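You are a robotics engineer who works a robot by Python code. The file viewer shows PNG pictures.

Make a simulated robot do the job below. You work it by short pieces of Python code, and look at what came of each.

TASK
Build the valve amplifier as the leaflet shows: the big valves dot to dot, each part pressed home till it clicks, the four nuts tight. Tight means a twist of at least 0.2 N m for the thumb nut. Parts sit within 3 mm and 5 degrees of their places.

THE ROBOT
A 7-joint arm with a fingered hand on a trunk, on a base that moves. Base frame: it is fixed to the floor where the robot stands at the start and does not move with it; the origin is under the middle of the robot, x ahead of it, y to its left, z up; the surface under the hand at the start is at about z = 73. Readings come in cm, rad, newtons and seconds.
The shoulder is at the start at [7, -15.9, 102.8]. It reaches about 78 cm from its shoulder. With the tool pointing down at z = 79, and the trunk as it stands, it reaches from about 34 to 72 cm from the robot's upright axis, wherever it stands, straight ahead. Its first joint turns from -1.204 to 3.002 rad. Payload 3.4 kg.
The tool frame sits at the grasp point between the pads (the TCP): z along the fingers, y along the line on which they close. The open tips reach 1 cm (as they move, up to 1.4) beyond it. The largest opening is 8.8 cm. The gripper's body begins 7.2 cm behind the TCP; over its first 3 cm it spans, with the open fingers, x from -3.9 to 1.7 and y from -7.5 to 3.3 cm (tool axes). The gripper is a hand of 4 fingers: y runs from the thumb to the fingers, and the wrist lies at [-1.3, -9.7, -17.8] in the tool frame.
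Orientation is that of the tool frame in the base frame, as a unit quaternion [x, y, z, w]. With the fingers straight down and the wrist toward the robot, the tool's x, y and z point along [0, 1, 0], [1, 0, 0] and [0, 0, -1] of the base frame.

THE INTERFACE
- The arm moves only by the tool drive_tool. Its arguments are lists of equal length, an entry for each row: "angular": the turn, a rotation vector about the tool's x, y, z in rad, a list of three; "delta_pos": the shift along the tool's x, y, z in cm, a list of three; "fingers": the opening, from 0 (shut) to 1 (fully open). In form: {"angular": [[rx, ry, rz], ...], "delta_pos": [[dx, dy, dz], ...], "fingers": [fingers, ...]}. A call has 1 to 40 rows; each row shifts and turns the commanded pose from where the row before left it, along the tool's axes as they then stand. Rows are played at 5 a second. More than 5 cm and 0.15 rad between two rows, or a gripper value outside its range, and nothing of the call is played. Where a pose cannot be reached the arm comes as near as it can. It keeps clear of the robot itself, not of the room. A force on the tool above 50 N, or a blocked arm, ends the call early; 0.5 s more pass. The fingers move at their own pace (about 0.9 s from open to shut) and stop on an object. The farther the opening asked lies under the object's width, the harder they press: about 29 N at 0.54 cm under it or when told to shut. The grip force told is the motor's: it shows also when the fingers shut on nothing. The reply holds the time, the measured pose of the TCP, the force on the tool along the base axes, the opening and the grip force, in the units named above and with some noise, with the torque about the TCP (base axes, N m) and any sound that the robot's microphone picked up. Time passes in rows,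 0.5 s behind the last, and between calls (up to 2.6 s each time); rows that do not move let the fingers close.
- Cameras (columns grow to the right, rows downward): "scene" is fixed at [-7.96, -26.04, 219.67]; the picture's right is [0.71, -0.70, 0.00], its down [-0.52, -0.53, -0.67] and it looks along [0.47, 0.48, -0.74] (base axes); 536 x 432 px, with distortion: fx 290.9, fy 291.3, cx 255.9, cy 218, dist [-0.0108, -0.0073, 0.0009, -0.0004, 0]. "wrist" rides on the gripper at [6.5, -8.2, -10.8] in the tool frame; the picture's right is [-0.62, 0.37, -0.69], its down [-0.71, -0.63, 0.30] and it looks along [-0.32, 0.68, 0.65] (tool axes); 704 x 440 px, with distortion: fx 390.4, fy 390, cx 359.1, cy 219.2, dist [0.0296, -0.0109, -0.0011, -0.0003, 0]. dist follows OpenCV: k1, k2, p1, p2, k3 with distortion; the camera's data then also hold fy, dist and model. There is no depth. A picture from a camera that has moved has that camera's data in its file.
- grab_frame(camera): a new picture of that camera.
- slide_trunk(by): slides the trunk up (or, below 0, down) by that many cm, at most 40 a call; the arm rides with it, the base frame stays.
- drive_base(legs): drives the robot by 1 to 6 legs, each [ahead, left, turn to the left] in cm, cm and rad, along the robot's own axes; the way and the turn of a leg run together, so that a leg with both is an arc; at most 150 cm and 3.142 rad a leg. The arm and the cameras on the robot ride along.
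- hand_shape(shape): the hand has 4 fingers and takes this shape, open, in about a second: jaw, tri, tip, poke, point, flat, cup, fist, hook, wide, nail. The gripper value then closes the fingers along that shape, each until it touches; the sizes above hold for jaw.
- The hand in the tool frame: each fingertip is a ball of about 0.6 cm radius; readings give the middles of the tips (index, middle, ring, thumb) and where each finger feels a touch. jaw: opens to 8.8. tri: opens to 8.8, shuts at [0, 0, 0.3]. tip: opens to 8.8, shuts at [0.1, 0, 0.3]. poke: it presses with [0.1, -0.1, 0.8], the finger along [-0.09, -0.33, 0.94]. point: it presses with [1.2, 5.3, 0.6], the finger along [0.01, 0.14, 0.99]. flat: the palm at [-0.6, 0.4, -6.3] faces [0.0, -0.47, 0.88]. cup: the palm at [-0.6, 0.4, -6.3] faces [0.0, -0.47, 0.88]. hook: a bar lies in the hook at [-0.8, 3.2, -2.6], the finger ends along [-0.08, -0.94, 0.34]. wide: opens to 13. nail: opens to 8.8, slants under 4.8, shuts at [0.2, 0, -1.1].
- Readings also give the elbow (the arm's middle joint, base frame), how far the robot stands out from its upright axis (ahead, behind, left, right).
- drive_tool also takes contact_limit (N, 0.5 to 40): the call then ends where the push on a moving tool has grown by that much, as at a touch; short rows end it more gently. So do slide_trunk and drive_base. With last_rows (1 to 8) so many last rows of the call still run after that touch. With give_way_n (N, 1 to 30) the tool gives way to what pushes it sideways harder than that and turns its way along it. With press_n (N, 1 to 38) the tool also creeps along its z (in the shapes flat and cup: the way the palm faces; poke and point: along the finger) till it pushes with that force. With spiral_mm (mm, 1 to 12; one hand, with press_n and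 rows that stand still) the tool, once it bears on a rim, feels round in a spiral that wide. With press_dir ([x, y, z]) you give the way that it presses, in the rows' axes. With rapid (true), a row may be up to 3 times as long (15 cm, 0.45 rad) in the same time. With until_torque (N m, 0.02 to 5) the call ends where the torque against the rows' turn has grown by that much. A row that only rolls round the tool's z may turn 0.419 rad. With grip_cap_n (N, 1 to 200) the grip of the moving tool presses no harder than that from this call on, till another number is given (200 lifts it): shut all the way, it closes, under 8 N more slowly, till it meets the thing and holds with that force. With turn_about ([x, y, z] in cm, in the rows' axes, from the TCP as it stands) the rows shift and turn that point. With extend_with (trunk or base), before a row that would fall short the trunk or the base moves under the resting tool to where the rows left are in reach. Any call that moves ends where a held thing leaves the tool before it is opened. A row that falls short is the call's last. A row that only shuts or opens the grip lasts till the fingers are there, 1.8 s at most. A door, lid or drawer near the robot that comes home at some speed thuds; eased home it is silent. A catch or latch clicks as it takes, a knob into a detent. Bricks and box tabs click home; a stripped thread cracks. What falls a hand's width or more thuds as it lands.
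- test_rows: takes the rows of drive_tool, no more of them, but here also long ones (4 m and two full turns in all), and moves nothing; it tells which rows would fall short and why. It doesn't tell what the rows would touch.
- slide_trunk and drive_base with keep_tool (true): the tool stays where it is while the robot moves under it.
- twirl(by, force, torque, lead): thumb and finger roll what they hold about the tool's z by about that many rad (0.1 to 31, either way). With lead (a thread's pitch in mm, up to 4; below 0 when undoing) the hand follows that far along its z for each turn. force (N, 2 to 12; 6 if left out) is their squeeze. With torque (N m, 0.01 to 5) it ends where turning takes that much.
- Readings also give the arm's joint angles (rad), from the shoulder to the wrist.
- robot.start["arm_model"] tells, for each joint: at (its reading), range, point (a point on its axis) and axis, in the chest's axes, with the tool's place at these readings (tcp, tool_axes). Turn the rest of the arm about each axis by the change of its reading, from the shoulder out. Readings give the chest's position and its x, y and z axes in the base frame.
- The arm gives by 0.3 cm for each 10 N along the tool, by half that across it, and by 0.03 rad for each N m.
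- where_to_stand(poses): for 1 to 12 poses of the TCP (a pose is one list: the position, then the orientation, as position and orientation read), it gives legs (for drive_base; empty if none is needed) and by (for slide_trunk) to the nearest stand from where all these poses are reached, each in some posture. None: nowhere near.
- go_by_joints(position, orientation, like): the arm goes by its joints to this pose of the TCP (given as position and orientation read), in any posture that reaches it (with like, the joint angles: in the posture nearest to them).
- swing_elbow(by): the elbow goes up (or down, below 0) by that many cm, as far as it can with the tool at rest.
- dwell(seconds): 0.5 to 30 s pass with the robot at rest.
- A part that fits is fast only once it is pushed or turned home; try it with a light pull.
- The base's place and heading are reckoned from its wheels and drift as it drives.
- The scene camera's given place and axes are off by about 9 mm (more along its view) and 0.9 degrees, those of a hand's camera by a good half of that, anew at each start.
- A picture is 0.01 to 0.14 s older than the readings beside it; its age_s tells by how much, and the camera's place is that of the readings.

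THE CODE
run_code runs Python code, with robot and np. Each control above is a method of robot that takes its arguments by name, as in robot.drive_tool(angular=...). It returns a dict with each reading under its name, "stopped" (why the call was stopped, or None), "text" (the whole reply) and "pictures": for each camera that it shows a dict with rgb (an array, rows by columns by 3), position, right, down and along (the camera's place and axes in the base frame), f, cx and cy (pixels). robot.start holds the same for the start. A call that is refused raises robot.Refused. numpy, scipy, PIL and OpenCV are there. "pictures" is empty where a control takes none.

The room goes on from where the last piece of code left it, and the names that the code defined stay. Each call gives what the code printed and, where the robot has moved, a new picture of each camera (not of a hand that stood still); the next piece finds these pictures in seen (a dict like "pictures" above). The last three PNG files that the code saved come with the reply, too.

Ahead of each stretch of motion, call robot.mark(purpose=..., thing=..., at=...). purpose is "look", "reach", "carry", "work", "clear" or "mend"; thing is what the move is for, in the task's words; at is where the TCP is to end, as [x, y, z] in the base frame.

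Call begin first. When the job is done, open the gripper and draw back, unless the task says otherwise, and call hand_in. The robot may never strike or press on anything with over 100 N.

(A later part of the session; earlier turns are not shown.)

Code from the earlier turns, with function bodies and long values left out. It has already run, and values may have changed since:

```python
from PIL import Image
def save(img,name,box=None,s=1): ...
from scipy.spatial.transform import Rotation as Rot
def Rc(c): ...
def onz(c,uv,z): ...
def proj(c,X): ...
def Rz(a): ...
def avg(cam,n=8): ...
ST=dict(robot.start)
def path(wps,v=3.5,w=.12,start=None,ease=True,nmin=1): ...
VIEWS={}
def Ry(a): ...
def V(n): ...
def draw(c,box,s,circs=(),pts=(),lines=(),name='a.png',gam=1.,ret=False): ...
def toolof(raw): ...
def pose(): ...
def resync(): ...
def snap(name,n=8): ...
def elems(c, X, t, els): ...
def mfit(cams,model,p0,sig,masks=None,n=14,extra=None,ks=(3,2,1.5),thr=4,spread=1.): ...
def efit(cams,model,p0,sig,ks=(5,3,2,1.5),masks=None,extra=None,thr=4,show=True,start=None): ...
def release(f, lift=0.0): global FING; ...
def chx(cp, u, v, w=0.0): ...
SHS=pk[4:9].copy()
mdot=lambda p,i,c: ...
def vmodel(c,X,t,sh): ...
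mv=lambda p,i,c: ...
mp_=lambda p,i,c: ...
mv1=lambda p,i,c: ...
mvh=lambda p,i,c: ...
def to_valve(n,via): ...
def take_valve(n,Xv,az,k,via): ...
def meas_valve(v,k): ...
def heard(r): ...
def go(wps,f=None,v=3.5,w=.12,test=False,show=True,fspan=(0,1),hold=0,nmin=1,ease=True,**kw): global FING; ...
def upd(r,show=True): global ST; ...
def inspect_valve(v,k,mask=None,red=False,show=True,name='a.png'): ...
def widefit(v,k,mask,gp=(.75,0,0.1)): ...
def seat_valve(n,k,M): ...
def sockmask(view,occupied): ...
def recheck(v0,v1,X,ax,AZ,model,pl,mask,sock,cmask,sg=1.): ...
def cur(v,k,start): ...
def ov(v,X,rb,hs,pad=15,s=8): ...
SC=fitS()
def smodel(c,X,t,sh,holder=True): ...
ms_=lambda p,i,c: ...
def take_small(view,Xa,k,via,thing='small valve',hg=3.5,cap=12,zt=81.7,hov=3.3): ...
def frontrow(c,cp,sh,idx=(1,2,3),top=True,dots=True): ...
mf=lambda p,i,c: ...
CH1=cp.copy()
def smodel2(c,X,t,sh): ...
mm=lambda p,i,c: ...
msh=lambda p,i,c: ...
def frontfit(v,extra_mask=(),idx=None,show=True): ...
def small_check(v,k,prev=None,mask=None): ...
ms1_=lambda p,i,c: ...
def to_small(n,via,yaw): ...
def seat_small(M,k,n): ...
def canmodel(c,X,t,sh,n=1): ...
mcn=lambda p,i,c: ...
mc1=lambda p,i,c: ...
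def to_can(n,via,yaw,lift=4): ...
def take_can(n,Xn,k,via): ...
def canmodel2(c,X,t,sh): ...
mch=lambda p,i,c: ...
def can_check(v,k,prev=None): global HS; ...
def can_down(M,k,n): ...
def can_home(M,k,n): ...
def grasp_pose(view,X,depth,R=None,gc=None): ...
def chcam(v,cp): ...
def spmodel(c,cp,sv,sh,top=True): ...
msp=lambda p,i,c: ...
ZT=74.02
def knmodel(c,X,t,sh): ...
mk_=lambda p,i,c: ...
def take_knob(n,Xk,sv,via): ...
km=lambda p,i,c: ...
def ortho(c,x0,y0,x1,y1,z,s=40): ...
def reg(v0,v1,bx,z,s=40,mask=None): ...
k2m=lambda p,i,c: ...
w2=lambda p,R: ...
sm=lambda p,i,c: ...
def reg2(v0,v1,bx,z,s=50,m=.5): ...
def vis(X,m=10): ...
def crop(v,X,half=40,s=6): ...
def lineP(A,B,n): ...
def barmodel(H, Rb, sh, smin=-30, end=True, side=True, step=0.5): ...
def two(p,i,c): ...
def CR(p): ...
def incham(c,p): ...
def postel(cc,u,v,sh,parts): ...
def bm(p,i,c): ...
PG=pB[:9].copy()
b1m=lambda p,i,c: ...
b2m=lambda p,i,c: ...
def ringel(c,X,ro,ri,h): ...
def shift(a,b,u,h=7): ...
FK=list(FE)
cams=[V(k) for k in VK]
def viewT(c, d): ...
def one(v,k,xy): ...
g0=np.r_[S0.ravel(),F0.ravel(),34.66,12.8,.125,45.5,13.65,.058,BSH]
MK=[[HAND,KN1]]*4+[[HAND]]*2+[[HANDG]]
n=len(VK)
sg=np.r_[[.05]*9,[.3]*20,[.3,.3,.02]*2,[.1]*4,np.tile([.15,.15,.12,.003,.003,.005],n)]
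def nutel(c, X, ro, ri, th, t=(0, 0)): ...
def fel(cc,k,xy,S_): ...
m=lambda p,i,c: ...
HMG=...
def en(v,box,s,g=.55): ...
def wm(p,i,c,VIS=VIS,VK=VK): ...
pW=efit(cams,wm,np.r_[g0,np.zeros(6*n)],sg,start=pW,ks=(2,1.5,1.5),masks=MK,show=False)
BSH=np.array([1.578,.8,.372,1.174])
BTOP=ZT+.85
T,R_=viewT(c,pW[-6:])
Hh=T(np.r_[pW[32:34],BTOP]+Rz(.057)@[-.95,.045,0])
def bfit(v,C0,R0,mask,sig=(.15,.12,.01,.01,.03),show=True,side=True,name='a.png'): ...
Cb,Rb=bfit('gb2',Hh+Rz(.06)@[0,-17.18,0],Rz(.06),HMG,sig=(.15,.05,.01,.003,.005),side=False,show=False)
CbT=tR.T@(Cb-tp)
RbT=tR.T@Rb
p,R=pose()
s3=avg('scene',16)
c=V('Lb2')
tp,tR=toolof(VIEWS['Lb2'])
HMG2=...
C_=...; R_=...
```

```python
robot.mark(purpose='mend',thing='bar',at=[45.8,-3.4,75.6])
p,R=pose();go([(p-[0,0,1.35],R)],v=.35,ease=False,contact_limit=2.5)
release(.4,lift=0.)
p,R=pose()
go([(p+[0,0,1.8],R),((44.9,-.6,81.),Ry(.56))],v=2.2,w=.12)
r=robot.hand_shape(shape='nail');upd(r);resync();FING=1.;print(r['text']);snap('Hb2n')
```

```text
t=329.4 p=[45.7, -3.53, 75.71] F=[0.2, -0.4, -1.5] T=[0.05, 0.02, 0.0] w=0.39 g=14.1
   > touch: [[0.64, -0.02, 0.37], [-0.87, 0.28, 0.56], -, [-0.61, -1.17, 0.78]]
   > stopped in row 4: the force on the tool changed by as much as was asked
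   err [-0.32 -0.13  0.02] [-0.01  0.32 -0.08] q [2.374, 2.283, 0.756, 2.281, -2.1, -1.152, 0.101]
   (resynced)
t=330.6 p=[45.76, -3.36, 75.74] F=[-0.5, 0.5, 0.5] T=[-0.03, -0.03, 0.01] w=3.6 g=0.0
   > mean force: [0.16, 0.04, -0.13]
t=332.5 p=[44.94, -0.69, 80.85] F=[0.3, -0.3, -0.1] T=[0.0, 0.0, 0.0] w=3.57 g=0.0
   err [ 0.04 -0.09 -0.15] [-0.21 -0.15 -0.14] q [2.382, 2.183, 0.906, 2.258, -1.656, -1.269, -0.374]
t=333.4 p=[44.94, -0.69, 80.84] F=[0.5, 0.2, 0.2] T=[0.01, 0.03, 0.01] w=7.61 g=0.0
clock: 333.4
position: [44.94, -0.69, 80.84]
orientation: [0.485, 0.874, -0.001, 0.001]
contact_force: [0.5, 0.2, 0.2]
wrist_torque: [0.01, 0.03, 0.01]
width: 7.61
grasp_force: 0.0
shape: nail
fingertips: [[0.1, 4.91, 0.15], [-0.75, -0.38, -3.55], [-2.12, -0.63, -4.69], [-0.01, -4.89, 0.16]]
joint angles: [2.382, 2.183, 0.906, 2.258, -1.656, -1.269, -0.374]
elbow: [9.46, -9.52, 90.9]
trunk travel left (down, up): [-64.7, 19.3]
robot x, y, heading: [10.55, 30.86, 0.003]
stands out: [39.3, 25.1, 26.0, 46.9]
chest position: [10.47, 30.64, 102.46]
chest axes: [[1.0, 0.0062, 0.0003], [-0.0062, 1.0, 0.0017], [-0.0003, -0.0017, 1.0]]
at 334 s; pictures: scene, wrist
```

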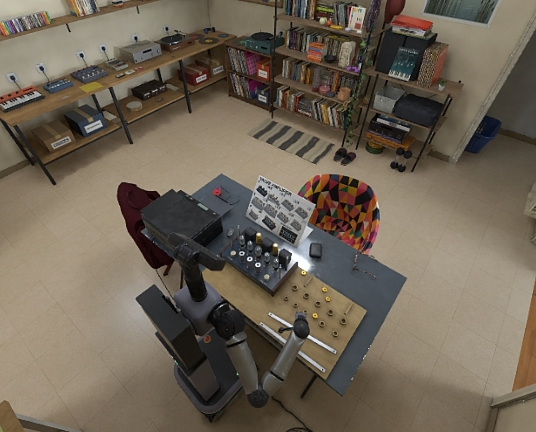

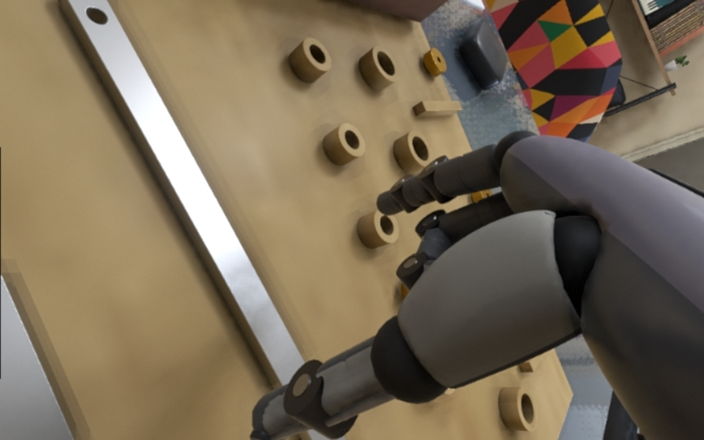

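```python
SW=pW[:9].reshape(3,3).copy();FW=dict(zip(FK,pW[9:29].reshape(10,2).copy()))
def wreg(v,fs,mask,show=True):
    # returns a camera corrected so that the ring map fits
    c=V(v)
    def m(d,i,c):
        T,R=viewT(c,d);cc=dict(c);cc['position']=c['position']-d[:3];L=[fel(cc,k,FW[k],SW) for k in fs]
        return T(np.concatenate([l[0] for l in L])),np.concatenate([l[1] for l in L])@R.T
    d=mfit([c],m,np.zeros(6),[.12,.12,.1,.0015,.0015,.003],masks=[mask],n=4,ks=(4,3,2,1.5))
    R=Rot.from_rotvec(d[3:]).as_matrix();o=dict(c);o['position']=c['position']-R.T@d[:3];o['right'],o['down'],o['along']=(R.T@Rc(c)).T
    tp,tR=toolof(VIEWS[v]);o['tp']=c['position']+R.T@(tp-c['position']-d[:3]);o['tR']=R.T@tR
    return o
HMN=[np.array([[372,195],[400,172],[440,153],[500,128],[704,100],[704,440],[560,440],[545,352],[450,392],[410,412],[355,425],[350,440],[245,440],[250,400],[300,355],[370,330],[392,300],[395,262],[412,215],[380,218]],float)]
cw=wreg('Hb2n',['s1','s2','s3','r1','r2','n1'],HMN)
X=onz(cw,[96.5,16],BTOP);Y=onz(cw,[285,365],BTOP);yw=np.arctan2(Y[0]-X[0],X[1]-Y[1]);print(X,yw)
b1m=lambda p,i,c:barmodel(np.r_[p[:2],p[3]],Rz(p[2]),BSH,smin=-24,side=False)
qb=mfit([cw],b1m,np.r_[X[:2],yw,BTOP],[.15,.15,.02,.03],masks=[HMN],n=5,ks=(4,3,2,1.5))
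draw(cw,(40,0,480,440),2,[b1m(qb,0,cw)[0]]+[fel(cw,k,FW[k],SW)[0] for k in ['s1','s2','s3','r1','r2','n1']])
C2=np.r_[qb[:2],BTOP]+Rz(qb[2])@[0,-17.18,0];print(C2,cw['tp'],toolof(VIEWS['Hb2n'])[0],pose()[0])
```

```text
scores [6.26 6.26 6.26 6.26]
fit [0.058, 0.076, 0.055, -0.0, -0.0, -0.001] sd [0.017, 0.019, 0.02, 0.001, 0.001, 0.001] n [255] med px 0.11
[41.71 13.25 74.87] 0.21428282962377115
scores [6.61 6.61 6.61 6.61 6.61]
fit [41.719, 13.281, 0.224, 74.868] sd [0.009, 0.017, 0.0, 0.019] n [92] med px 0.07
[45.53 -3.47 74.87] [45.01 -0.68 80.89] [45.07 -0.61 80.95] [44.94 -0.69 80.84]
at 334 s; pictures: a.png
```

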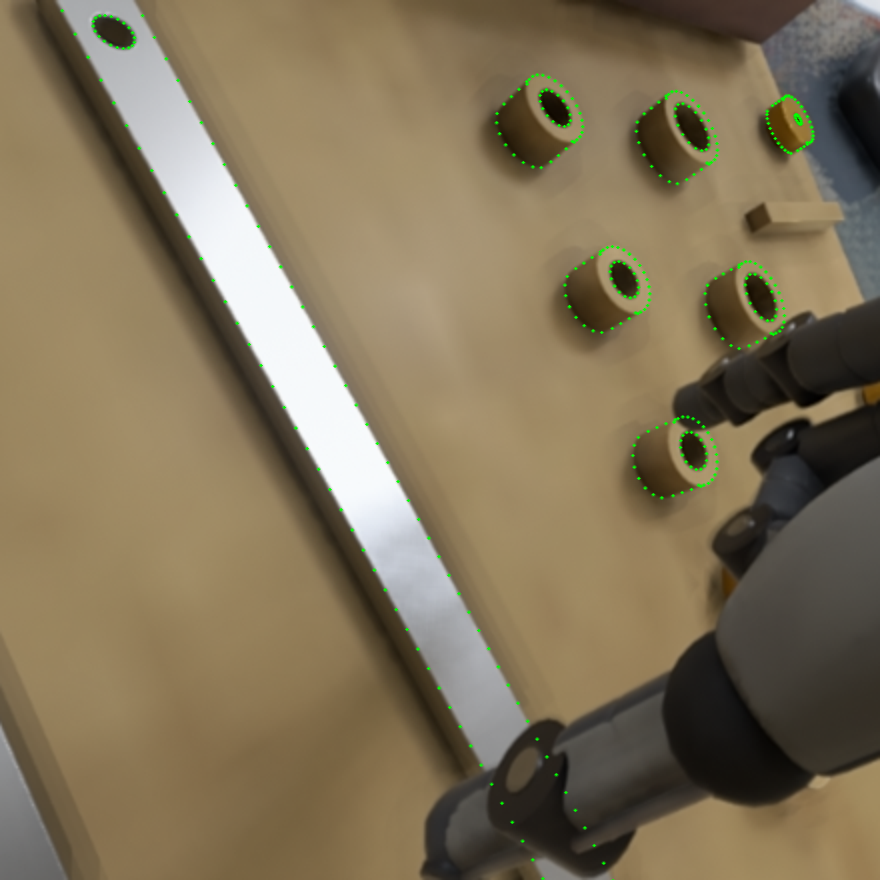

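```python
robot.mark(purpose='reach',thing='bar',at=[C2[0],C2[1],74.3])
Rt=Ry(qb[2]);pt=np.r_[C2[:2],75.4]-Rt@[.12,0,0]+(pose()[0]-cw['tp'])*[1,1,0]
go([(pt+[0,.2,2.2],Rt),(pt+[0,0,.6],Rt),(pt,Rt)],f=.33,fspan=(0,.65),v=1.3,w=.1,hold=1);snap('ob2n');print(ST['fingertips'])
save(VIEWS['ob2n']['rgb'],'a.png',(260,170,460,380),4)
```

```text
t=336.4 p=[45.64, -3.54, 75.44] F=[-0.1, -0.1, 0.4] T=[0.0, -0.04, 0.0] w=2.95 g=0.1
   err [0.15 0.06 0.04] [-0.12 -0.34  0.25] q [2.354, 2.285, 0.778, 2.236, -1.965, -1.108, -0.129]
[[0.1, 2.08, -1.11], [-0.67, -0.28, -3.88], [-2.17, -0.53, -4.61], [0.16, -2.14, -1.21]]
at 336 s; pictures: scene, wrist, a.png
```

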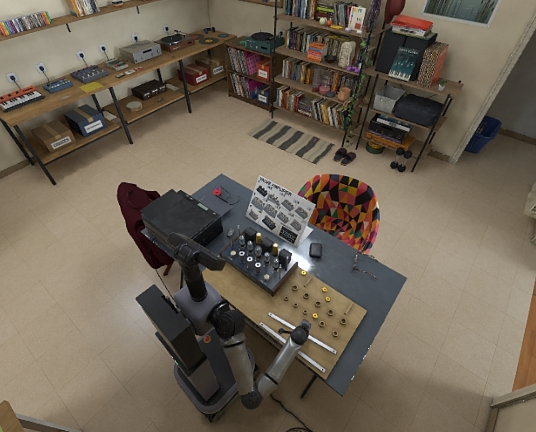

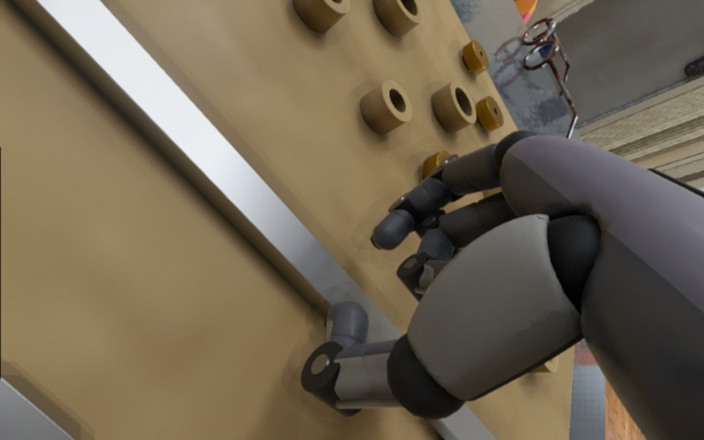

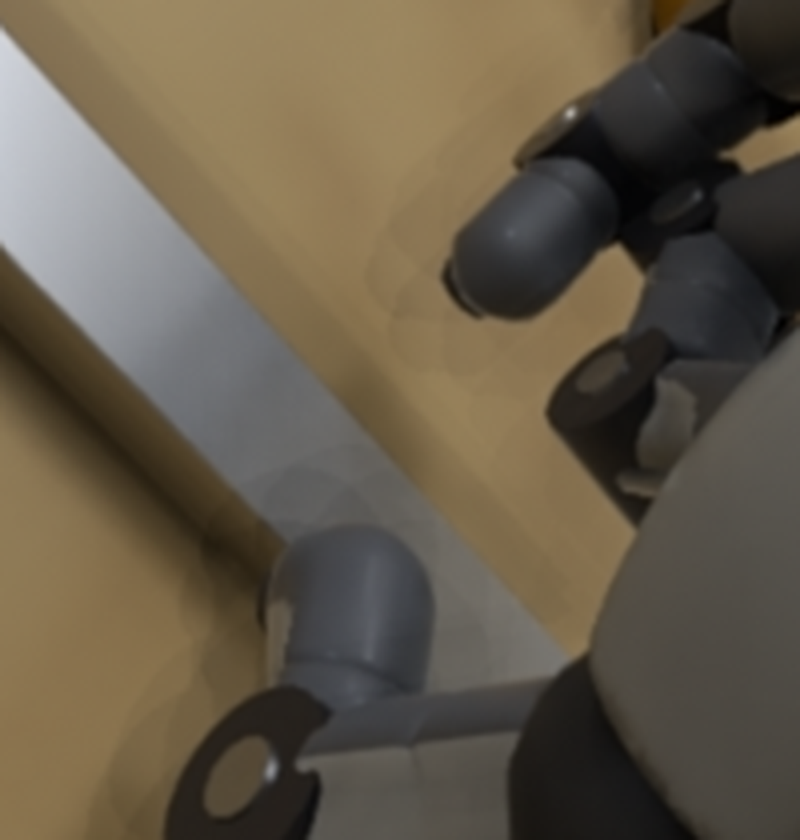

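```python
HMO=[np.array([[368,235],[390,200],[425,175],[450,155],[500,128],[704,100],[704,440],[560,440],[500,385],[440,422],[335,418],[298,375],[322,335],[328,300],[365,300],[372,335],[405,330],[395,262]],float)]
cw=wreg('ob2n',['s2','s3','r3','n2','n3'],HMO);print(cw['tR'].T@(C2-cw['tp']),(cw['tR'].T@Rz(qb[2])).round(3).tolist())
o=cw['tR'].T@(C2-cw['tp']);p,R=pose();pt=p+R@[o[0]-.14,o[1]+.03,0]*.8;pt[2]=74.1
go([(pt,R),(pt-[0,0,.8],R)],v=.45,ease=False,contact_limit=2.5);print(ST['fingertips'])
```

```text
scores [6.12 6.12 6.12 6.12]
fit [0.001, -0.005, 0.023, -0.0, -0.001, -0.0] sd [0.021, 0.018, 0.021, 0.001, 0.001, 0.001] n [209] med px 0.2
[ 0.09 -0.09  0.58] [[-0.005, 1.0, -0.004], [1.0, 0.005, 0.007], [0.007, -0.004, -1.0]]
t=338.2 p=[45.51, -3.66, 73.89] F=[0.5, -0.6, 1.6] T=[-0.01, -0.05, -0.02] w=2.91 g=0.1
   > touch: [[0.45, 1.87, -0.39], -, -, -]
   > stopped in row 5: the force on the tool changed by as much as was asked
   err [ 0.05 -0.01  0.59] [-0.12 -0.34  0.25] q [2.342, 2.292, 0.735, 2.211, -1.99, -1.054, -0.145]
   (resynced)
[[0.1, 2.08, -1.11], [-0.67, -0.28, -3.88], [-2.17, -0.53, -4.61], [0.1, -2.16, -1.05]]
at 338 s; pictures: scene, wrist
```

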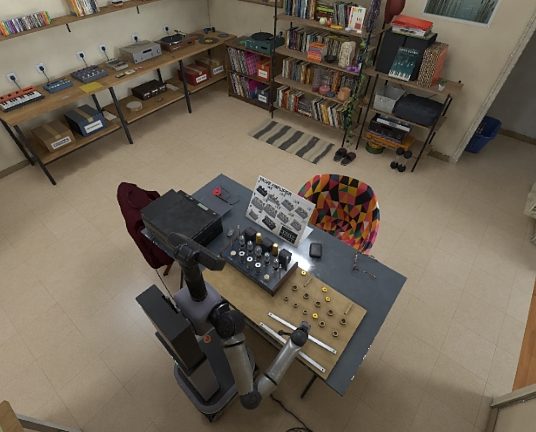

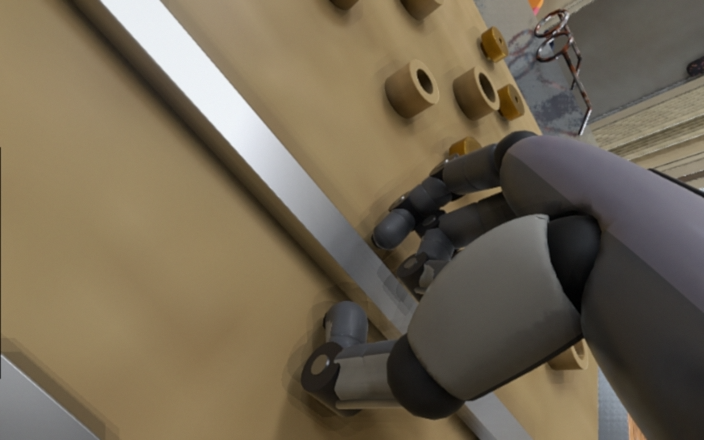

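```python
snap('pb2n');sA=avg('scene',16)
r=robot.drive_tool(angular=[[0,0,0]]*7,delta_pos=[[0,0,0]]*7,fingers=[FING]*2+[0]*5,grip_cap_n=7,press_n=3)
FING=0;upd(r);resync();print(r['fingertips']);snap('gb2n');save(VIEWS['gb2n']['rgb'],'a.png',(280,170,480,380),4)
```

```text
t=340.4 p=[45.51, -3.66, 73.84] F=[1.2, -0.7, 1.2] T=[0.02, 0.03, 0.0] w=1.27 g=7.0
   > mean force: [0.86, -0.04, 2.22]
   > touch: [[0.23, 0.72, -0.78], -, -, [0.09, -0.92, -0.94]]
[[0.31, 1.06, -1.12], [-0.72, -0.25, -4.39], [-2.04, -0.54, -4.98], [0.18, -1.48, -1.22]]
at 340 s; pictures: scene, wrist, a.png
```

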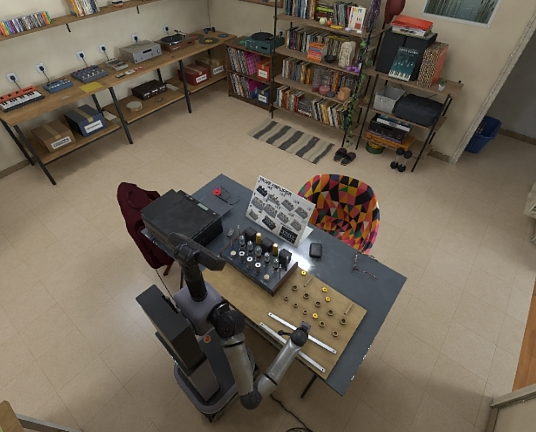

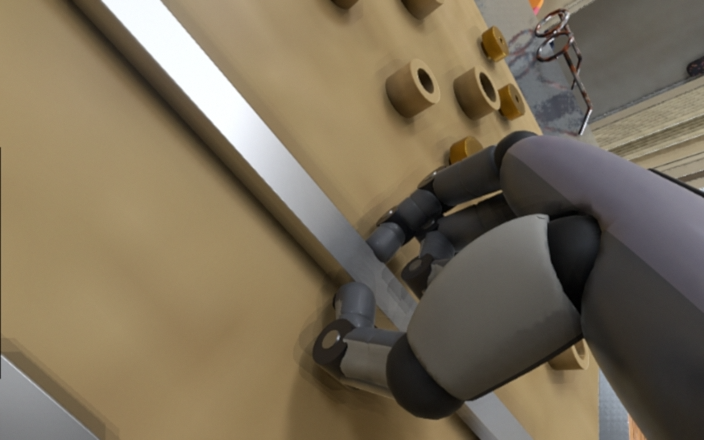

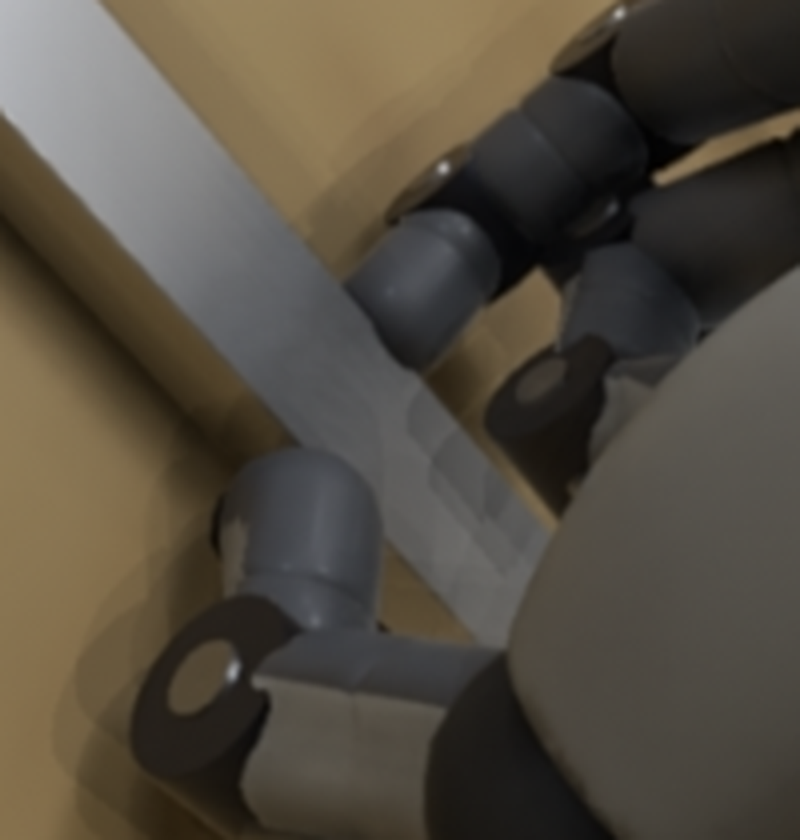

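```python
HMB2=[np.array([[362,240],[385,212],[425,178],[450,155],[500,128],[704,100],[704,440],[560,440],[500,385],[440,422],[385,400],[335,385],[308,350],[330,315],[330,285],[360,277],[378,295],[378,325],[405,328],[418,295],[395,272],[375,262]],float)]
cw=wreg('gb2n',['s3','r3','n2','n3'],HMB2)
m=lambda p,i,c:barmodel(C2+Rz(qb[2])@[p[0],0,0]+Rz(p[1])@[0,17.18,0]+[0,0,p[2]],Rz(p[1]),BSH,smin=-26,end=False,side=False,step=.3)
q=mfit([cw],m,[0,qb[2],0],[.15,.01,.03],masks=[HMB2],n=4,ks=(4,3,2,1.5))
Cw=C2+Rz(qb[2])@[q[0],0,q[2]];CbT=cw['tR'].T@(Cw-cw['tp']);RbT=cw['tR'].T@Rz(q[1]);print(CbT,RbT.round(4).tolist())
robot.mark(purpose='carry',thing='bar',at=chx(CH1,PG[1],0,9.6).tolist())
p,R=pose();go([(p+[0,0,2.4],R)],v=.7,hold=1);snap('Lb2n')
```

```text
scores [6.38 6.38 6.38 6.38]
fit [-0.081, 0.009, -0.021, -0.0, 0.0, -0.001] sd [0.033, 0.018, 0.025, 0.001, 0.001, 0.001] n [191] med px 0.24
scores [4.45 4.45 4.45 4.45]
fit [0.049, 0.224, -0.074] sd [0.016, 0.001, 0.017] n [80] med px 0.39
[ 0.12  0.05 -1.16] [[-0.0039, 1.0, -0.0047], [1.0, 0.0039, 0.007], [0.007, -0.0046, -1.0]]
t=341.8 p=[45.61, -3.54, 75.95] F=[0.2, 0.1, -1.3] T=[0.0, 0.0, 0.0] w=1.18 g=7.9
   > touch: [[0.12, 0.74, -0.92], -, -, [0.12, -0.92, -1.04]]
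   err [ 0.1   0.12 -0.29] [0. 0. 0.] q [2.332, 2.269, 0.805, 2.244, -1.95, -1.105, -0.117]
at 342 s; pictures: scene, wrist
```

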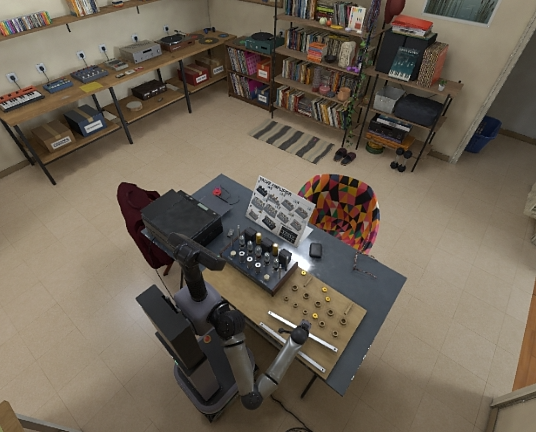

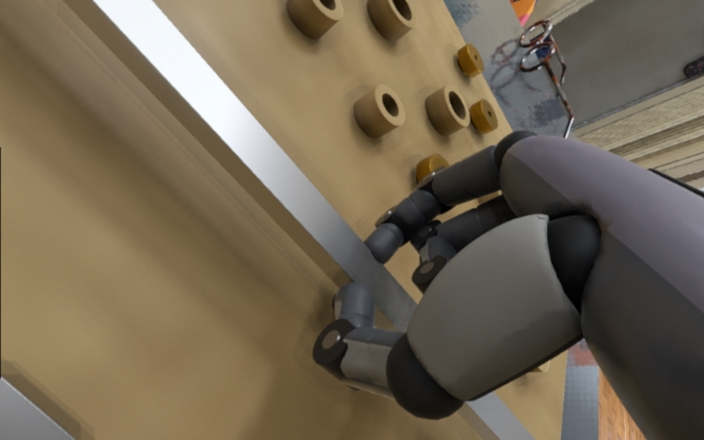

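```python
def inhand(v,CbT,RbT,sig=(.1,.1,.015,.02,.05),side=True,show=True):
    tp,tR=toolof(VIEWS[v]);C_,R_=bfit(v,tp+tR@CbT,tR@RbT,HMB2,sig=sig,side=side,show=show)
    print('in tool',tR.T@(C_-tp),'world yaw,pitch,roll',np.round(Rot.from_matrix(R_).as_euler('ZXY'),4));return tR.T@(C_-tp),tR.T@R_,C_,R_
a=inhand('Lb2n',CbT,RbT,side=False,show=False);a=inhand('Lb2n',CbT,RbT)
```

```text
scores [4.46 4.46 4.46 4.46 4.46]
fit [-0.02, -0.039, 0.008, -0.009, 0.047] sd [0.044, 0.049, 0.005, 0.005, 0.007] n [82] med px 0.09
in tool [ 0.12  0.03 -1.12] world yaw,pitch,roll [ 0.23 -0.01  0.05]
scores [4.16 4.16 4.16 4.16 4.16]
fit [0.006, -0.066, 0.01, -0.007, 0.045] sd [0.023, 0.027, 0.003, 0.004, 0.004] n [122] med px 0.07
in tool [ 0.12  0.06 -1.09] world yaw,pitch,roll [ 0.23 -0.01  0.05]
at 342 s; pictures: a.png
```

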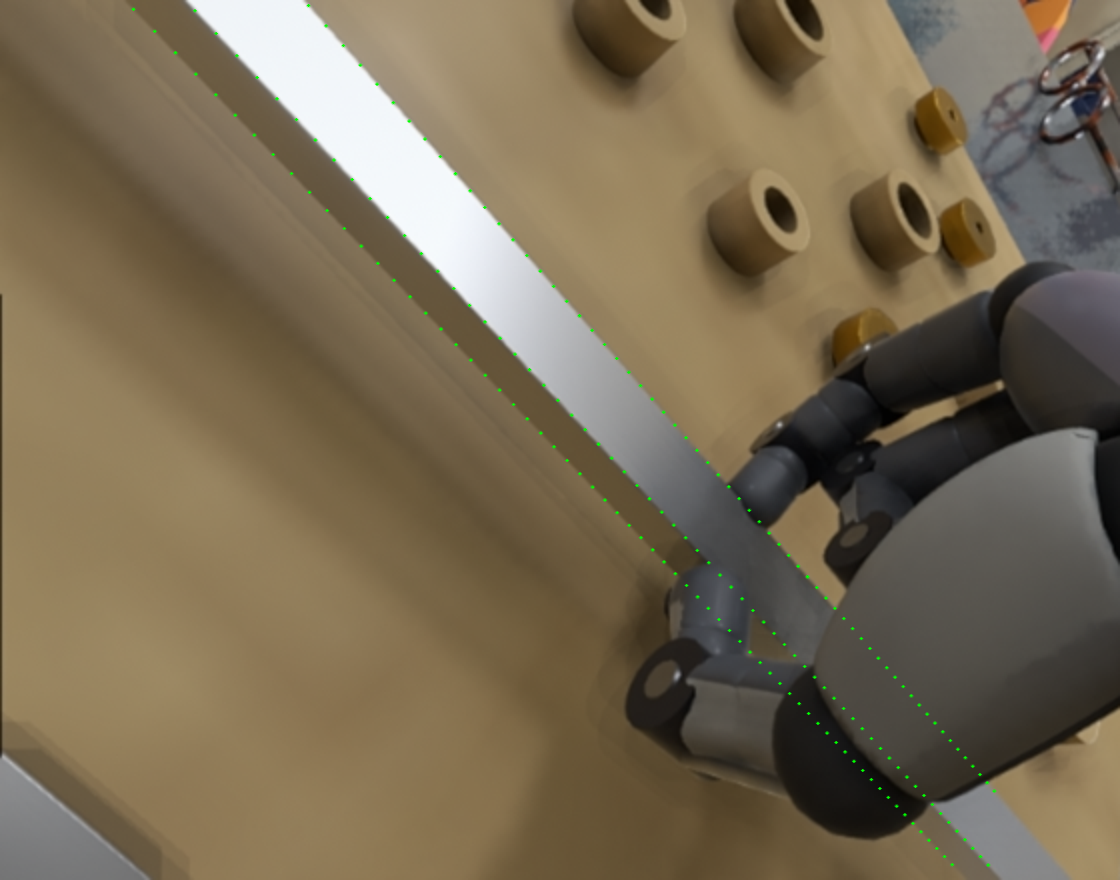

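```python
CbT,RbT=a[0].copy(),a[1].copy()
Tg=chx(CH1,PG[1],0,PG[5]+1.1+.8)-[0,.08,0];Rt=Rz(CH1[3])@Rot.from_rotvec([0,.02,0]).as_matrix()@RbT.T;pt=Tg-Rt@CbT;print(pt,Rot.from_matrix(Rt@Ry(0).T).as_rotvec())
p,R=pose()
wp=[((47,-3.3,84),Ry(.21)),((52,-1,94),Ry(.18)),((57,8,98),Ry(.15)),((61.3,25,98),Ry(.11)),(pt+[0,-2,2.6],Rt),(pt,Rt)]
ok=go(wp+[(pt-[0,0,3.2],Rt)],test=True);print(ok,len(path(wp,2.8,.12,ease=True,nmin=1)))
if ok: go(wp,v=2.8,hold=2);snap('Pb2')
```

```text
[62.59 39.89 94.3 ] [ 0.   -0.03  0.08]
True 25
t=347.4 p=[62.91, 40.07, 94.09] F=[0.2, 0.0, -1.5] T=[0.0, 0.0, -0.03] w=1.06 g=6.9
   > mean force: [0.5, 0.34, -1.45]
   > touch: [[0.11, 0.58, -0.96], -, -, [0.18, -1.04, -1.1]]
   err [ 0.32  0.18 -0.21] [ 0.06  0.13 -0.06] q [2.243, 0.192, 1.094, 1.653, -1.609, -1.047, 1.414]
at 347 s; pictures: scene, wrist
```

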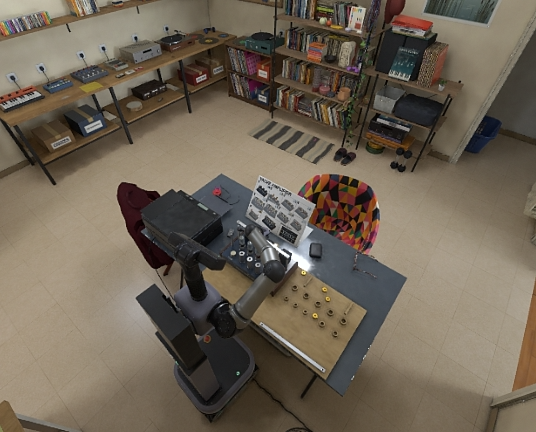

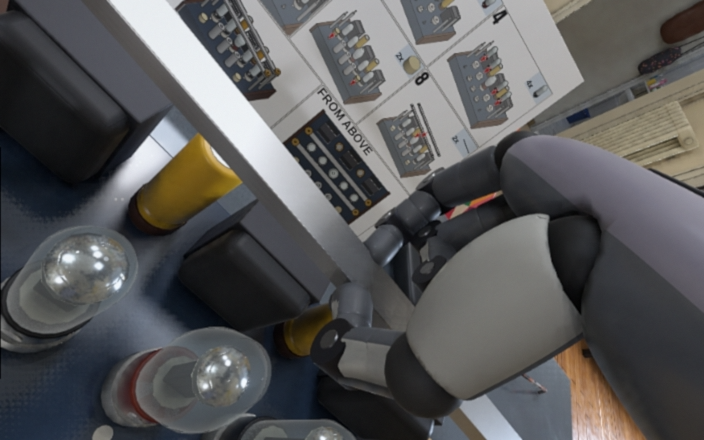

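```python
a=inhand('Pb2',CbT,RbT);print(a[2],a[2]+a[3]@[0,17.18,-.8],a[2]+a[3]@[0,-17.18,-.8],chx(CH1,PG[1],17.18,11.62),chx(CH1,PG[1],-17.18,11.62))
sB=avg('scene',24);sBc=dict(SC);sBc['rgb']=sB['rgb'];sBc.pop('_f',None)
P_=barmodel(a[2]+a[3]@[0,17.18,0],a[3],BSH,smin=-35.5,side=False,step=1.5)[0]
im=draw(sBc,(225,210,315,290),8,[P_],pts=[chx(CH1,u,v,11.62) for u in PG[:2] for v in (17.18,-17.18)],ret=True);im2=draw(sBc,(225,210,315,290),8,ret=True)
Image.fromarray(np.hstack([im,im2])).save('b.png')
```

```text
scores [4.08 4.08 4.08 4.08 4.08]
fit [-0.012, -0.098, -0.03, 0.02, -0.049] sd [0.027, 0.028, 0.004, 0.004, 0.004] n [108] med px 0.14
in tool [ 0.12  0.04 -0.99] world yaw,pitch,roll [ 0.06  0.02 -0.03]
[62.95 40.17 95.11] [61.99 57.34 94.69] [63.95 23.04 93.93] [61.09 57.21 93.49] [64.11 22.98 93.49]
at 347 s; pictures: a.png, b.png
```

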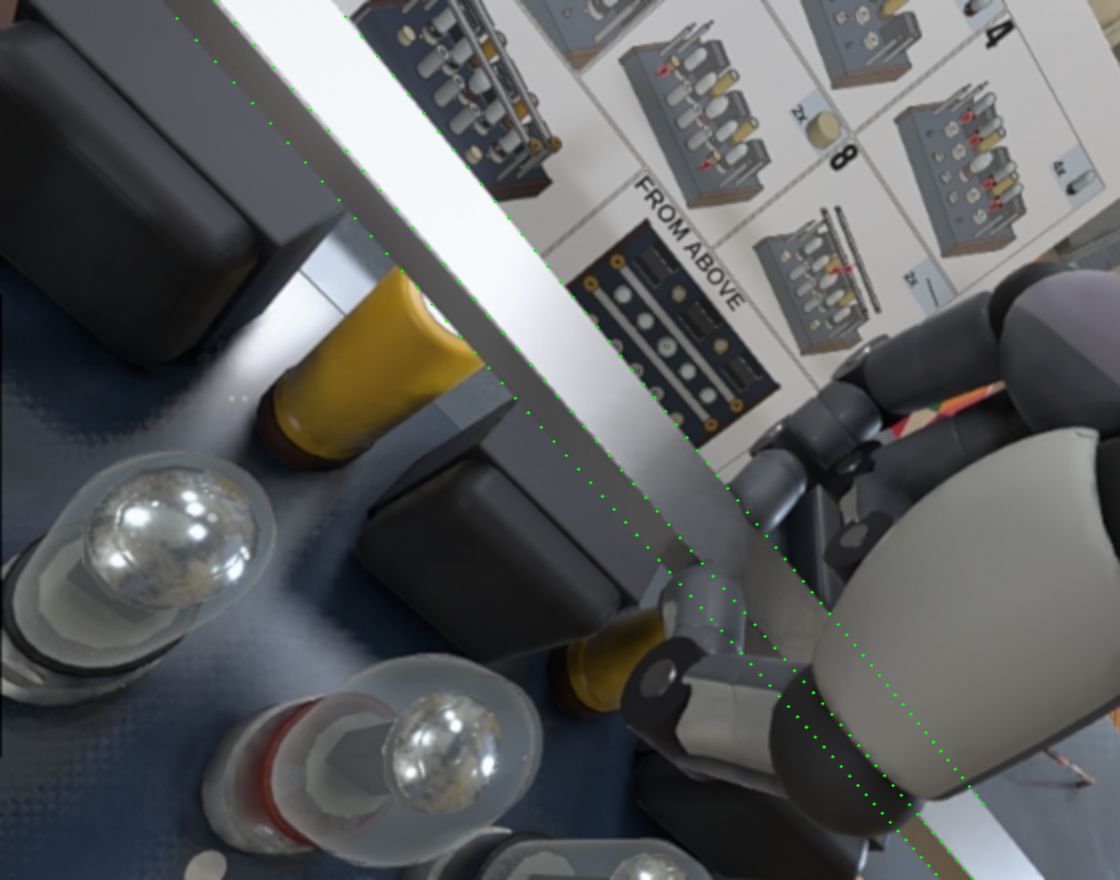

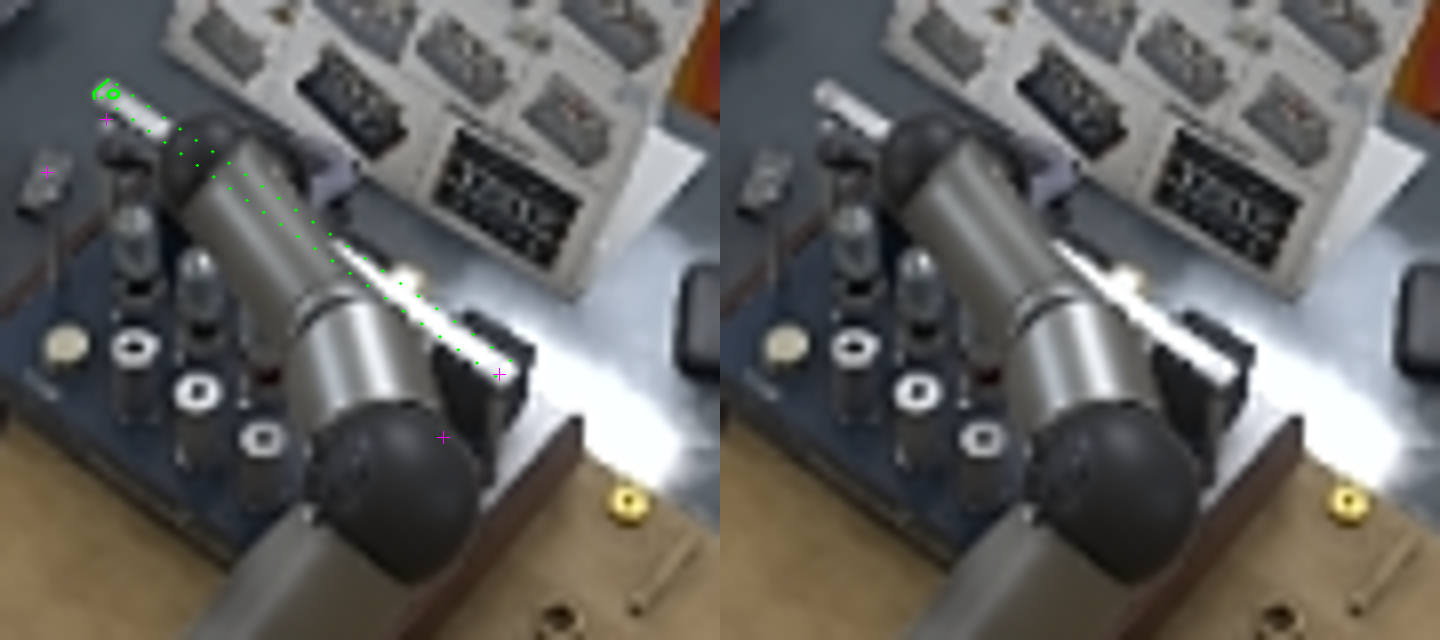

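```python
cA=V('A');capm=lambda cc,g,sv,full:elems(cc,np.array([g[0],sv*g[1],0]),(0,0),[('c',-1.59,g[2],(-1.3,1.3),16)]+([('c',g[3],g[2],(1.4,2*np.pi-1.4),20),('c',g[3],g[4],'full',16)] if full else []))
def chm(c,cp,g,socks=(),rims=(),dots=(),caps=(),cans=(),full=False):
    cc=incham(c,cp);L=[]
    for k in socks: L.append(elems(cc,np.array([0,(3-k)*SHS[0],0]),(0,0),[('c',0,SHS[1],'full',30)]))
    for k in rims: L.append(elems(cc,np.array([0,(3-k)*SHS[0],0]),(0,0),[('c',-1.59,g[5],(-1.45,1.45),24),('s',-1.4,g[5],-.2,g[5],4)]))
    for k in dots: L.append(elems(cc,np.array([SHS[2],(3-k)*SHS[0],SHS[3]]),(0,0),[('c',0,SHS[4],'full',14)]))
    for sv in caps: L.append(capm(cc,g,sv,full))
    R=CR(cp);return cp[:3]+np.concatenate([l[0] for l in L])@R.T,np.concatenate([l[1] for l in L])@R.T
u0=Rz(-CH1[3])@(np.array([66.9,46.5,0])-CH1[:3]*[1,1,0]);print(u0)
mA=lambda p,i,c:chm(c,p[6+6*i:12+6*i],p[:6],**[dict(socks=(1,2,3,4),rims=(2,3,4),dots=(2,3,4,5),caps=(1,-1),full=True)][i])
pA=mfit([cA],mA,np.r_[u0[0],6.09,1.45,-.4,.8,1.8,CH1,0,0],np.r_[.15,.1,.1,.2,.1,.03,.15,.15,.15,.004,.002,.002],n=6,ks=(4,3,2,1.5))
GCH=pA[:6].copy()
c=V('Pb2');mP=lambda p,i,c:chm(c,p,GCH,rims=(2,3),dots=(3,),caps=(1,-1))
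pP=mfit([c],mP,np.r_[CH1,0,0],[.15,.15,.12,.002,.0015,.0015],masks=[HMB2],n=6,ks=(4,3,2,1.5))
im=draw(c,(0,170,340,440),3,[mP(pP,0,c)[0]],ret=True,gam=.7);im2=draw(cA,(0,100,340,370),3,[mA(pA,0,cA)[0]],ret=True,gam=.7);Image.fromarray(np.vstack([im,im2])).save('a.png')
```

```text
[7.8  6.01 0.  ]
scores [6.93 6.93 6.93 6.93 6.93 6.93]
fit [7.748, 6.088, 1.572, -0.323, 0.799, 1.778, 59.682, 39.687, 81.917, 0.088, -0.0, -0.0] sd [0.02, 0.009, 0.01, 0.034, 0.009, 0.005, 0.007, 0.004, 0.016, 0.001, 0.001, 0.001] n [359] med px 0.12
scores [4.91 4.91 4.91 4.91 4.91 4.91]
fit [59.565, 39.785, 82.021, 0.086, 0.0, -0.0] sd [0.007, 0.006, 0.024, 0.001, 0.001, 0.001] n [82] med px 0.24
at 347 s; pictures: a.png
```

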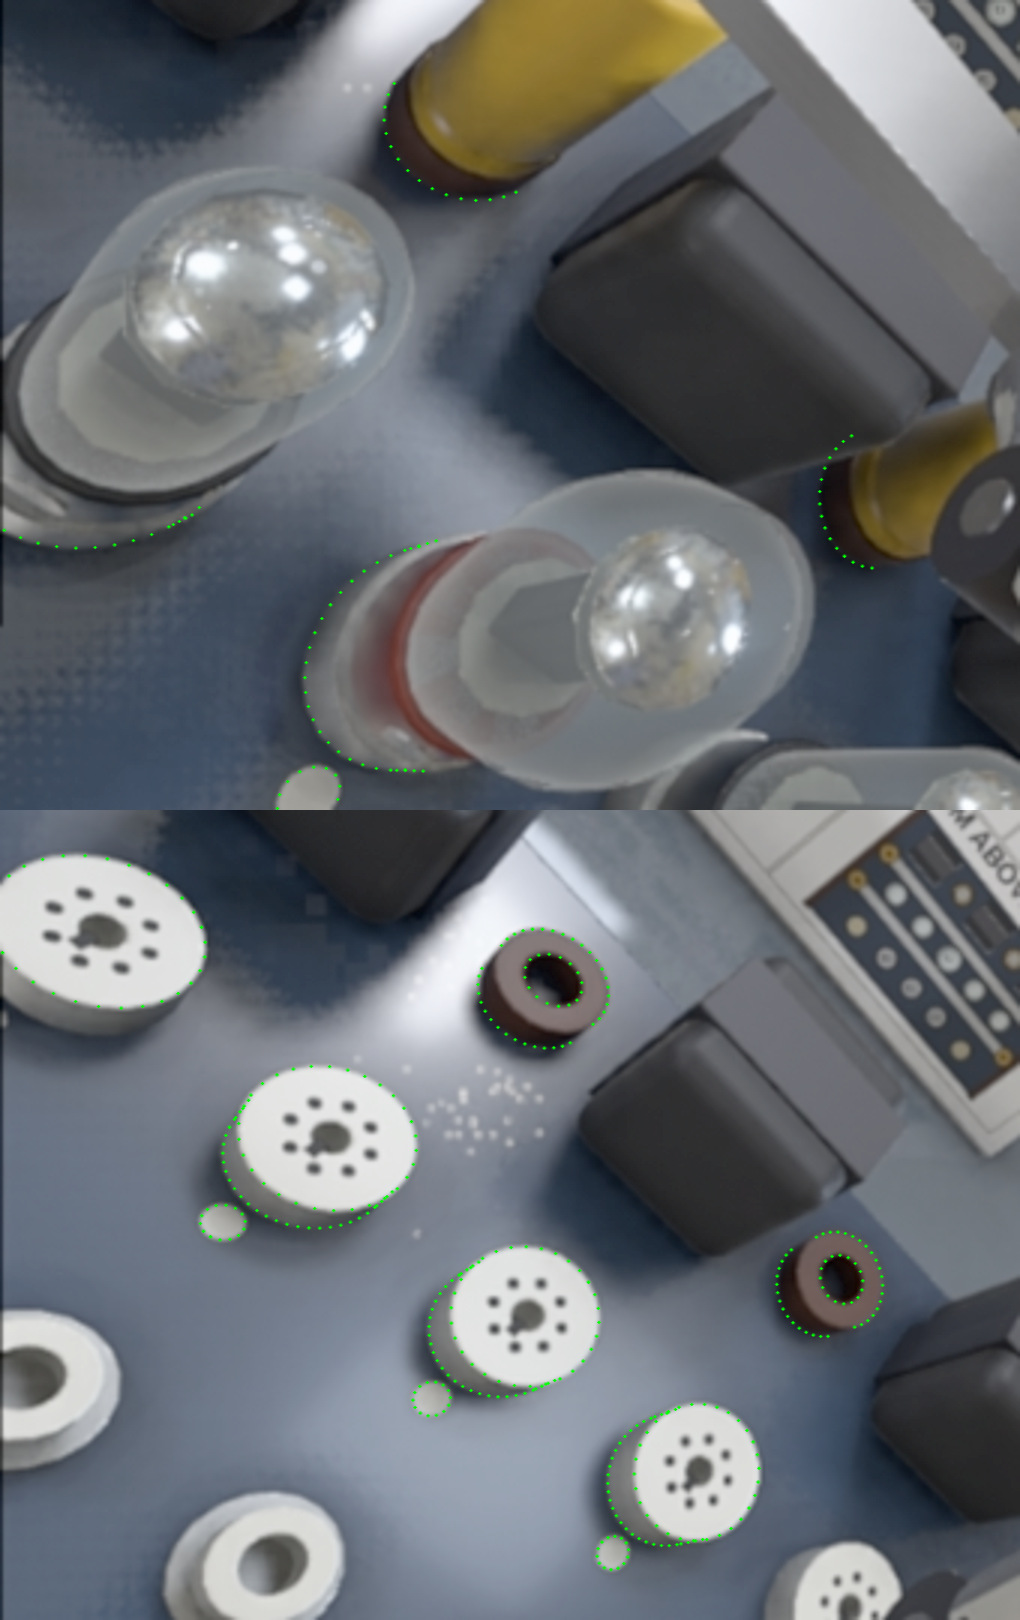

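```python
def barstate(v,a,cp,u):
    R=CR(cp).T;C=R@(a[2]-cp[:3]);Rb=R@a[3]
    hl=C+Rb@[0,17.18,-.8]-[u,17.18,PG[5]];hr=C+Rb@[0,-17.18,-.8]-[u,-17.18,PG[5]]
    print('hole-stud L',hl.round(2),'R',hr.round(2),'roll',round(Rot.from_matrix(Rb).as_euler('ZXY')[2],3));return hl,hr
def baraim(v,a,cp,u,gap,rollk=1.):
    tp,tR=toolof(VIEWS[v]);cmp_,cR_=VIEWS[v]['cmd'];Rc_=CR(cp)
    e=Rot.from_matrix(Rc_.T@a[3]).as_euler('ZXY');Rw=Rc_@Rot.from_euler('ZXY',[0,0,e[2]*(1-rollk)]).as_matrix();Rd=Rw@a[3].T
    Xb=a[2]+a[3]@[0,0,-.8];Xt=cp[:3]+Rc_@[u,0,PG[5]+gap]
    return cmp_+(Xt+Rd@(tp-Xb)-tp),Rd@cR_
barstate('Pb2',a,pP,PG[1]);pt,Rt=baraim('Pb2',a,pP,PG[1],.45);print(pt-pose()[0],Rot.from_matrix(Rt@pose()[1].T).as_rotvec())
robot.mark(purpose='work',thing='bar',at=(pt-[0,0,2.2]).tolist())
go([(pt,Rt)],v=.25,w=.012,hold=1);snap('Qb2')
a=inhand('Qb2',a[0],a[1]);c=V('Qb2');pP=mfit([c],mP,np.r_[CH1,0,0],[.15,.15,.12,.002,.0015,.0015],masks=[HMB2],n=6,ks=(4,3,2,1.5));barstate('Qb2',a,pP,PG[1])
```

```text
hole-stud L [0.98 0.1  1.04] R [-0.03  0.12  0.29] roll -0.027
[-0.47 -0.16 -0.21] [-0.02  0.03  0.03]
t=348.7 p=[62.53, 39.92, 93.99] F=[-0.4, 0.8, 0.1] T=[0.03, 0.0, -0.01] w=1.06 g=7.0
   > touch: [[0.07, 0.62, -0.91], -, -, [0.23, -1.01, -1.03]]
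   err [ 0.41  0.19 -0.1 ] [ 0.1   0.33 -0.4 ] q [2.239, 0.19, 1.1, 1.648, -1.58, -1.056, 1.363]
scores [4.15 4.15 4.13 4.13 4.13]
fit [-0.022, 0.025, -0.003, -0.005, -0.0] sd [0.025, 0.028, 0.003, 0.004, 0.004] n [113] med px 0.22
in tool [ 0.12  0.02 -1.02] world yaw,pitch,roll [ 0.08 -0.    0.  ]
scores [5.69 5.69 5.69 5.69 5.69 5.69]
fit [59.548, 39.876, 82.019, 0.089, -0.0, -0.0] sd [0.006, 0.005, 0.019, 0.001, 0.001, 0.001] n [100] med px 0.23
hole-stud L [0.18 0.04 0.4 ] R [-0.11  0.04  0.45] roll 0.0
at 349 s; pictures: scene, wrist, a.png
```

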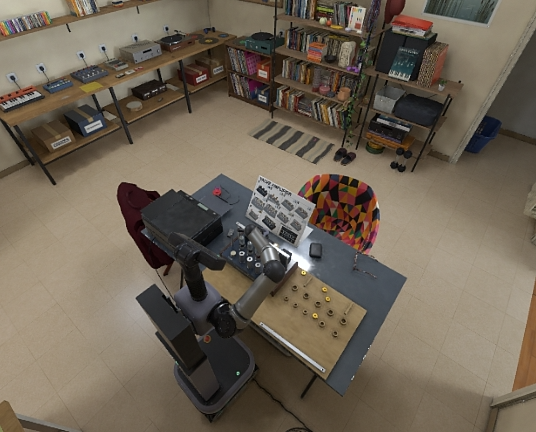

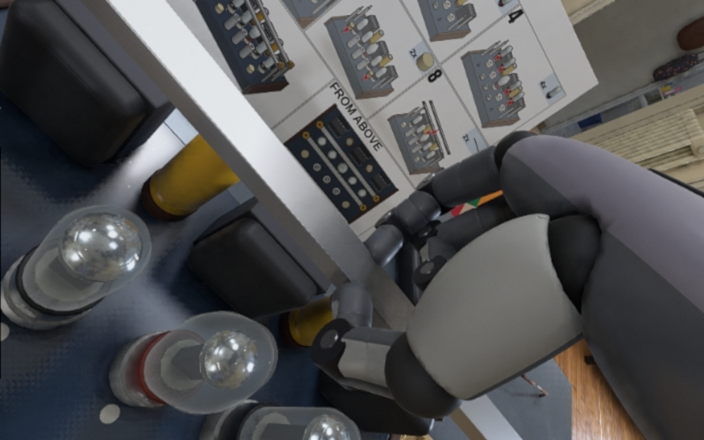

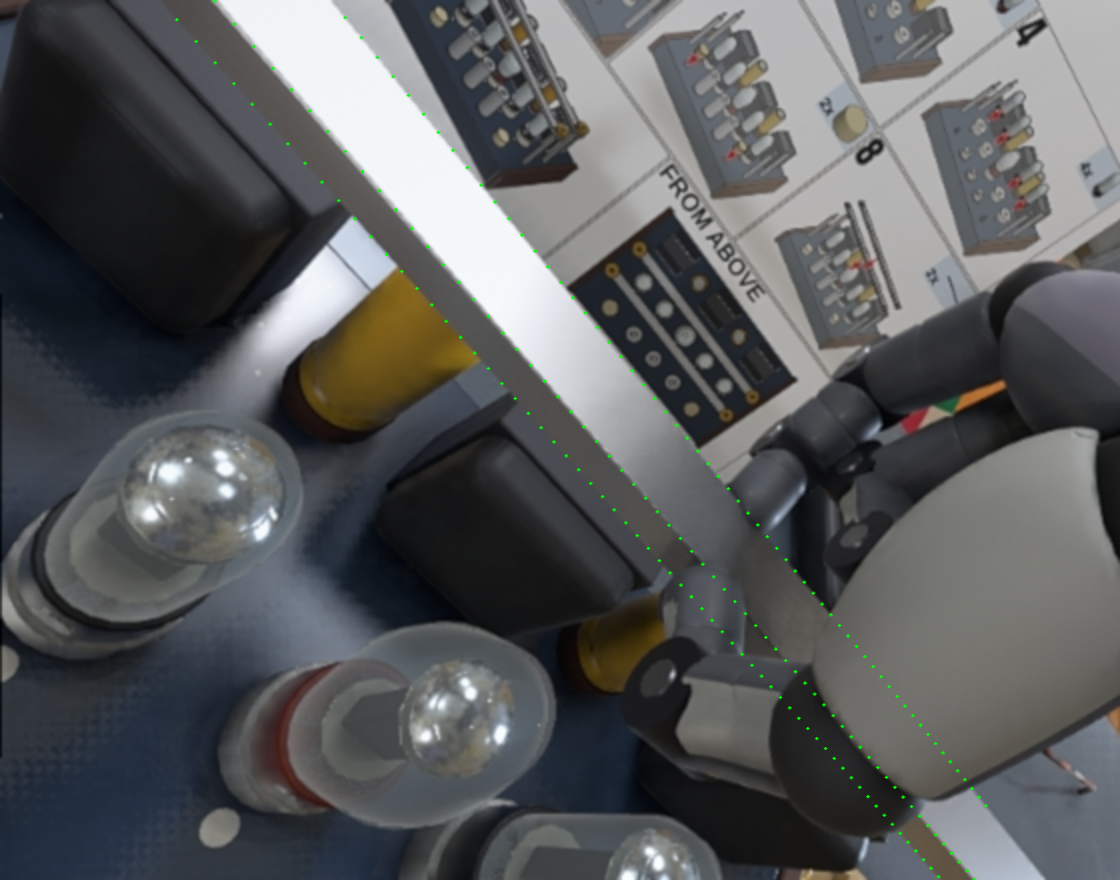

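```python
pt,Rt=baraim('Qb2',a,pP,PG[1],.12);print(pt-pose()[0],Rot.from_matrix(Rt@pose()[1].T).as_rotvec().round(4).tolist())
go([(pt,Rt)],v=.2,w=.012,ease=False);snap('Rb2')
a=inhand('Rb2',a[0],a[1]);c=V('Rb2');pP=mfit([c],mP,np.r_[CH1,0,0],[.15,.15,.12,.002,.0015,.0015],masks=[HMB2],n=6,ks=(4,3,2,1.5));barstate('Rb2',a,pP,PG[1])
```

```text
[-0.03 -0.05 -0.31] [0.0017, -0.0003, 0.0084]
t=349.3 p=[62.55, 39.85, 93.63] F=[-0.6, -1.2, -1.4] T=[-0.05, 0.02, 0.01] w=1.06 g=6.8
   > touch: [[0.14, 0.65, -0.93], -, -, [0.16, -0.9, -1.08]]
   err [ 0.46  0.16 -0.15] [ 0.    0.35 -0.39] q [2.22, 0.202, 1.114, 1.656, -1.602, -1.065, 1.361]
scores [4.14 4.14 4.14 4.14 4.14]
fit [0.01, -0.016, -0.004, -0.004, 0.007] sd [0.024, 0.028, 0.003, 0.004, 0.004] n [111] med px 0.14
in tool [ 0.12  0.03 -1.  ] world yaw,pitch,roll [ 0.08 -0.01  0.01]
scores [5.87 5.87 5.87 5.87 5.87 5.87]
fit [59.567, 39.745, 81.973, 0.087, 0.0, -0.0] sd [0.005, 0.004, 0.019, 0.001, 0.001, 0.001] n [100] med px 0.25
hole-stud L [0.01 0.05 0.06] R [-0.1   0.05  0.36] roll 0.009
at 349 s; pictures: scene, wrist, a.png
```

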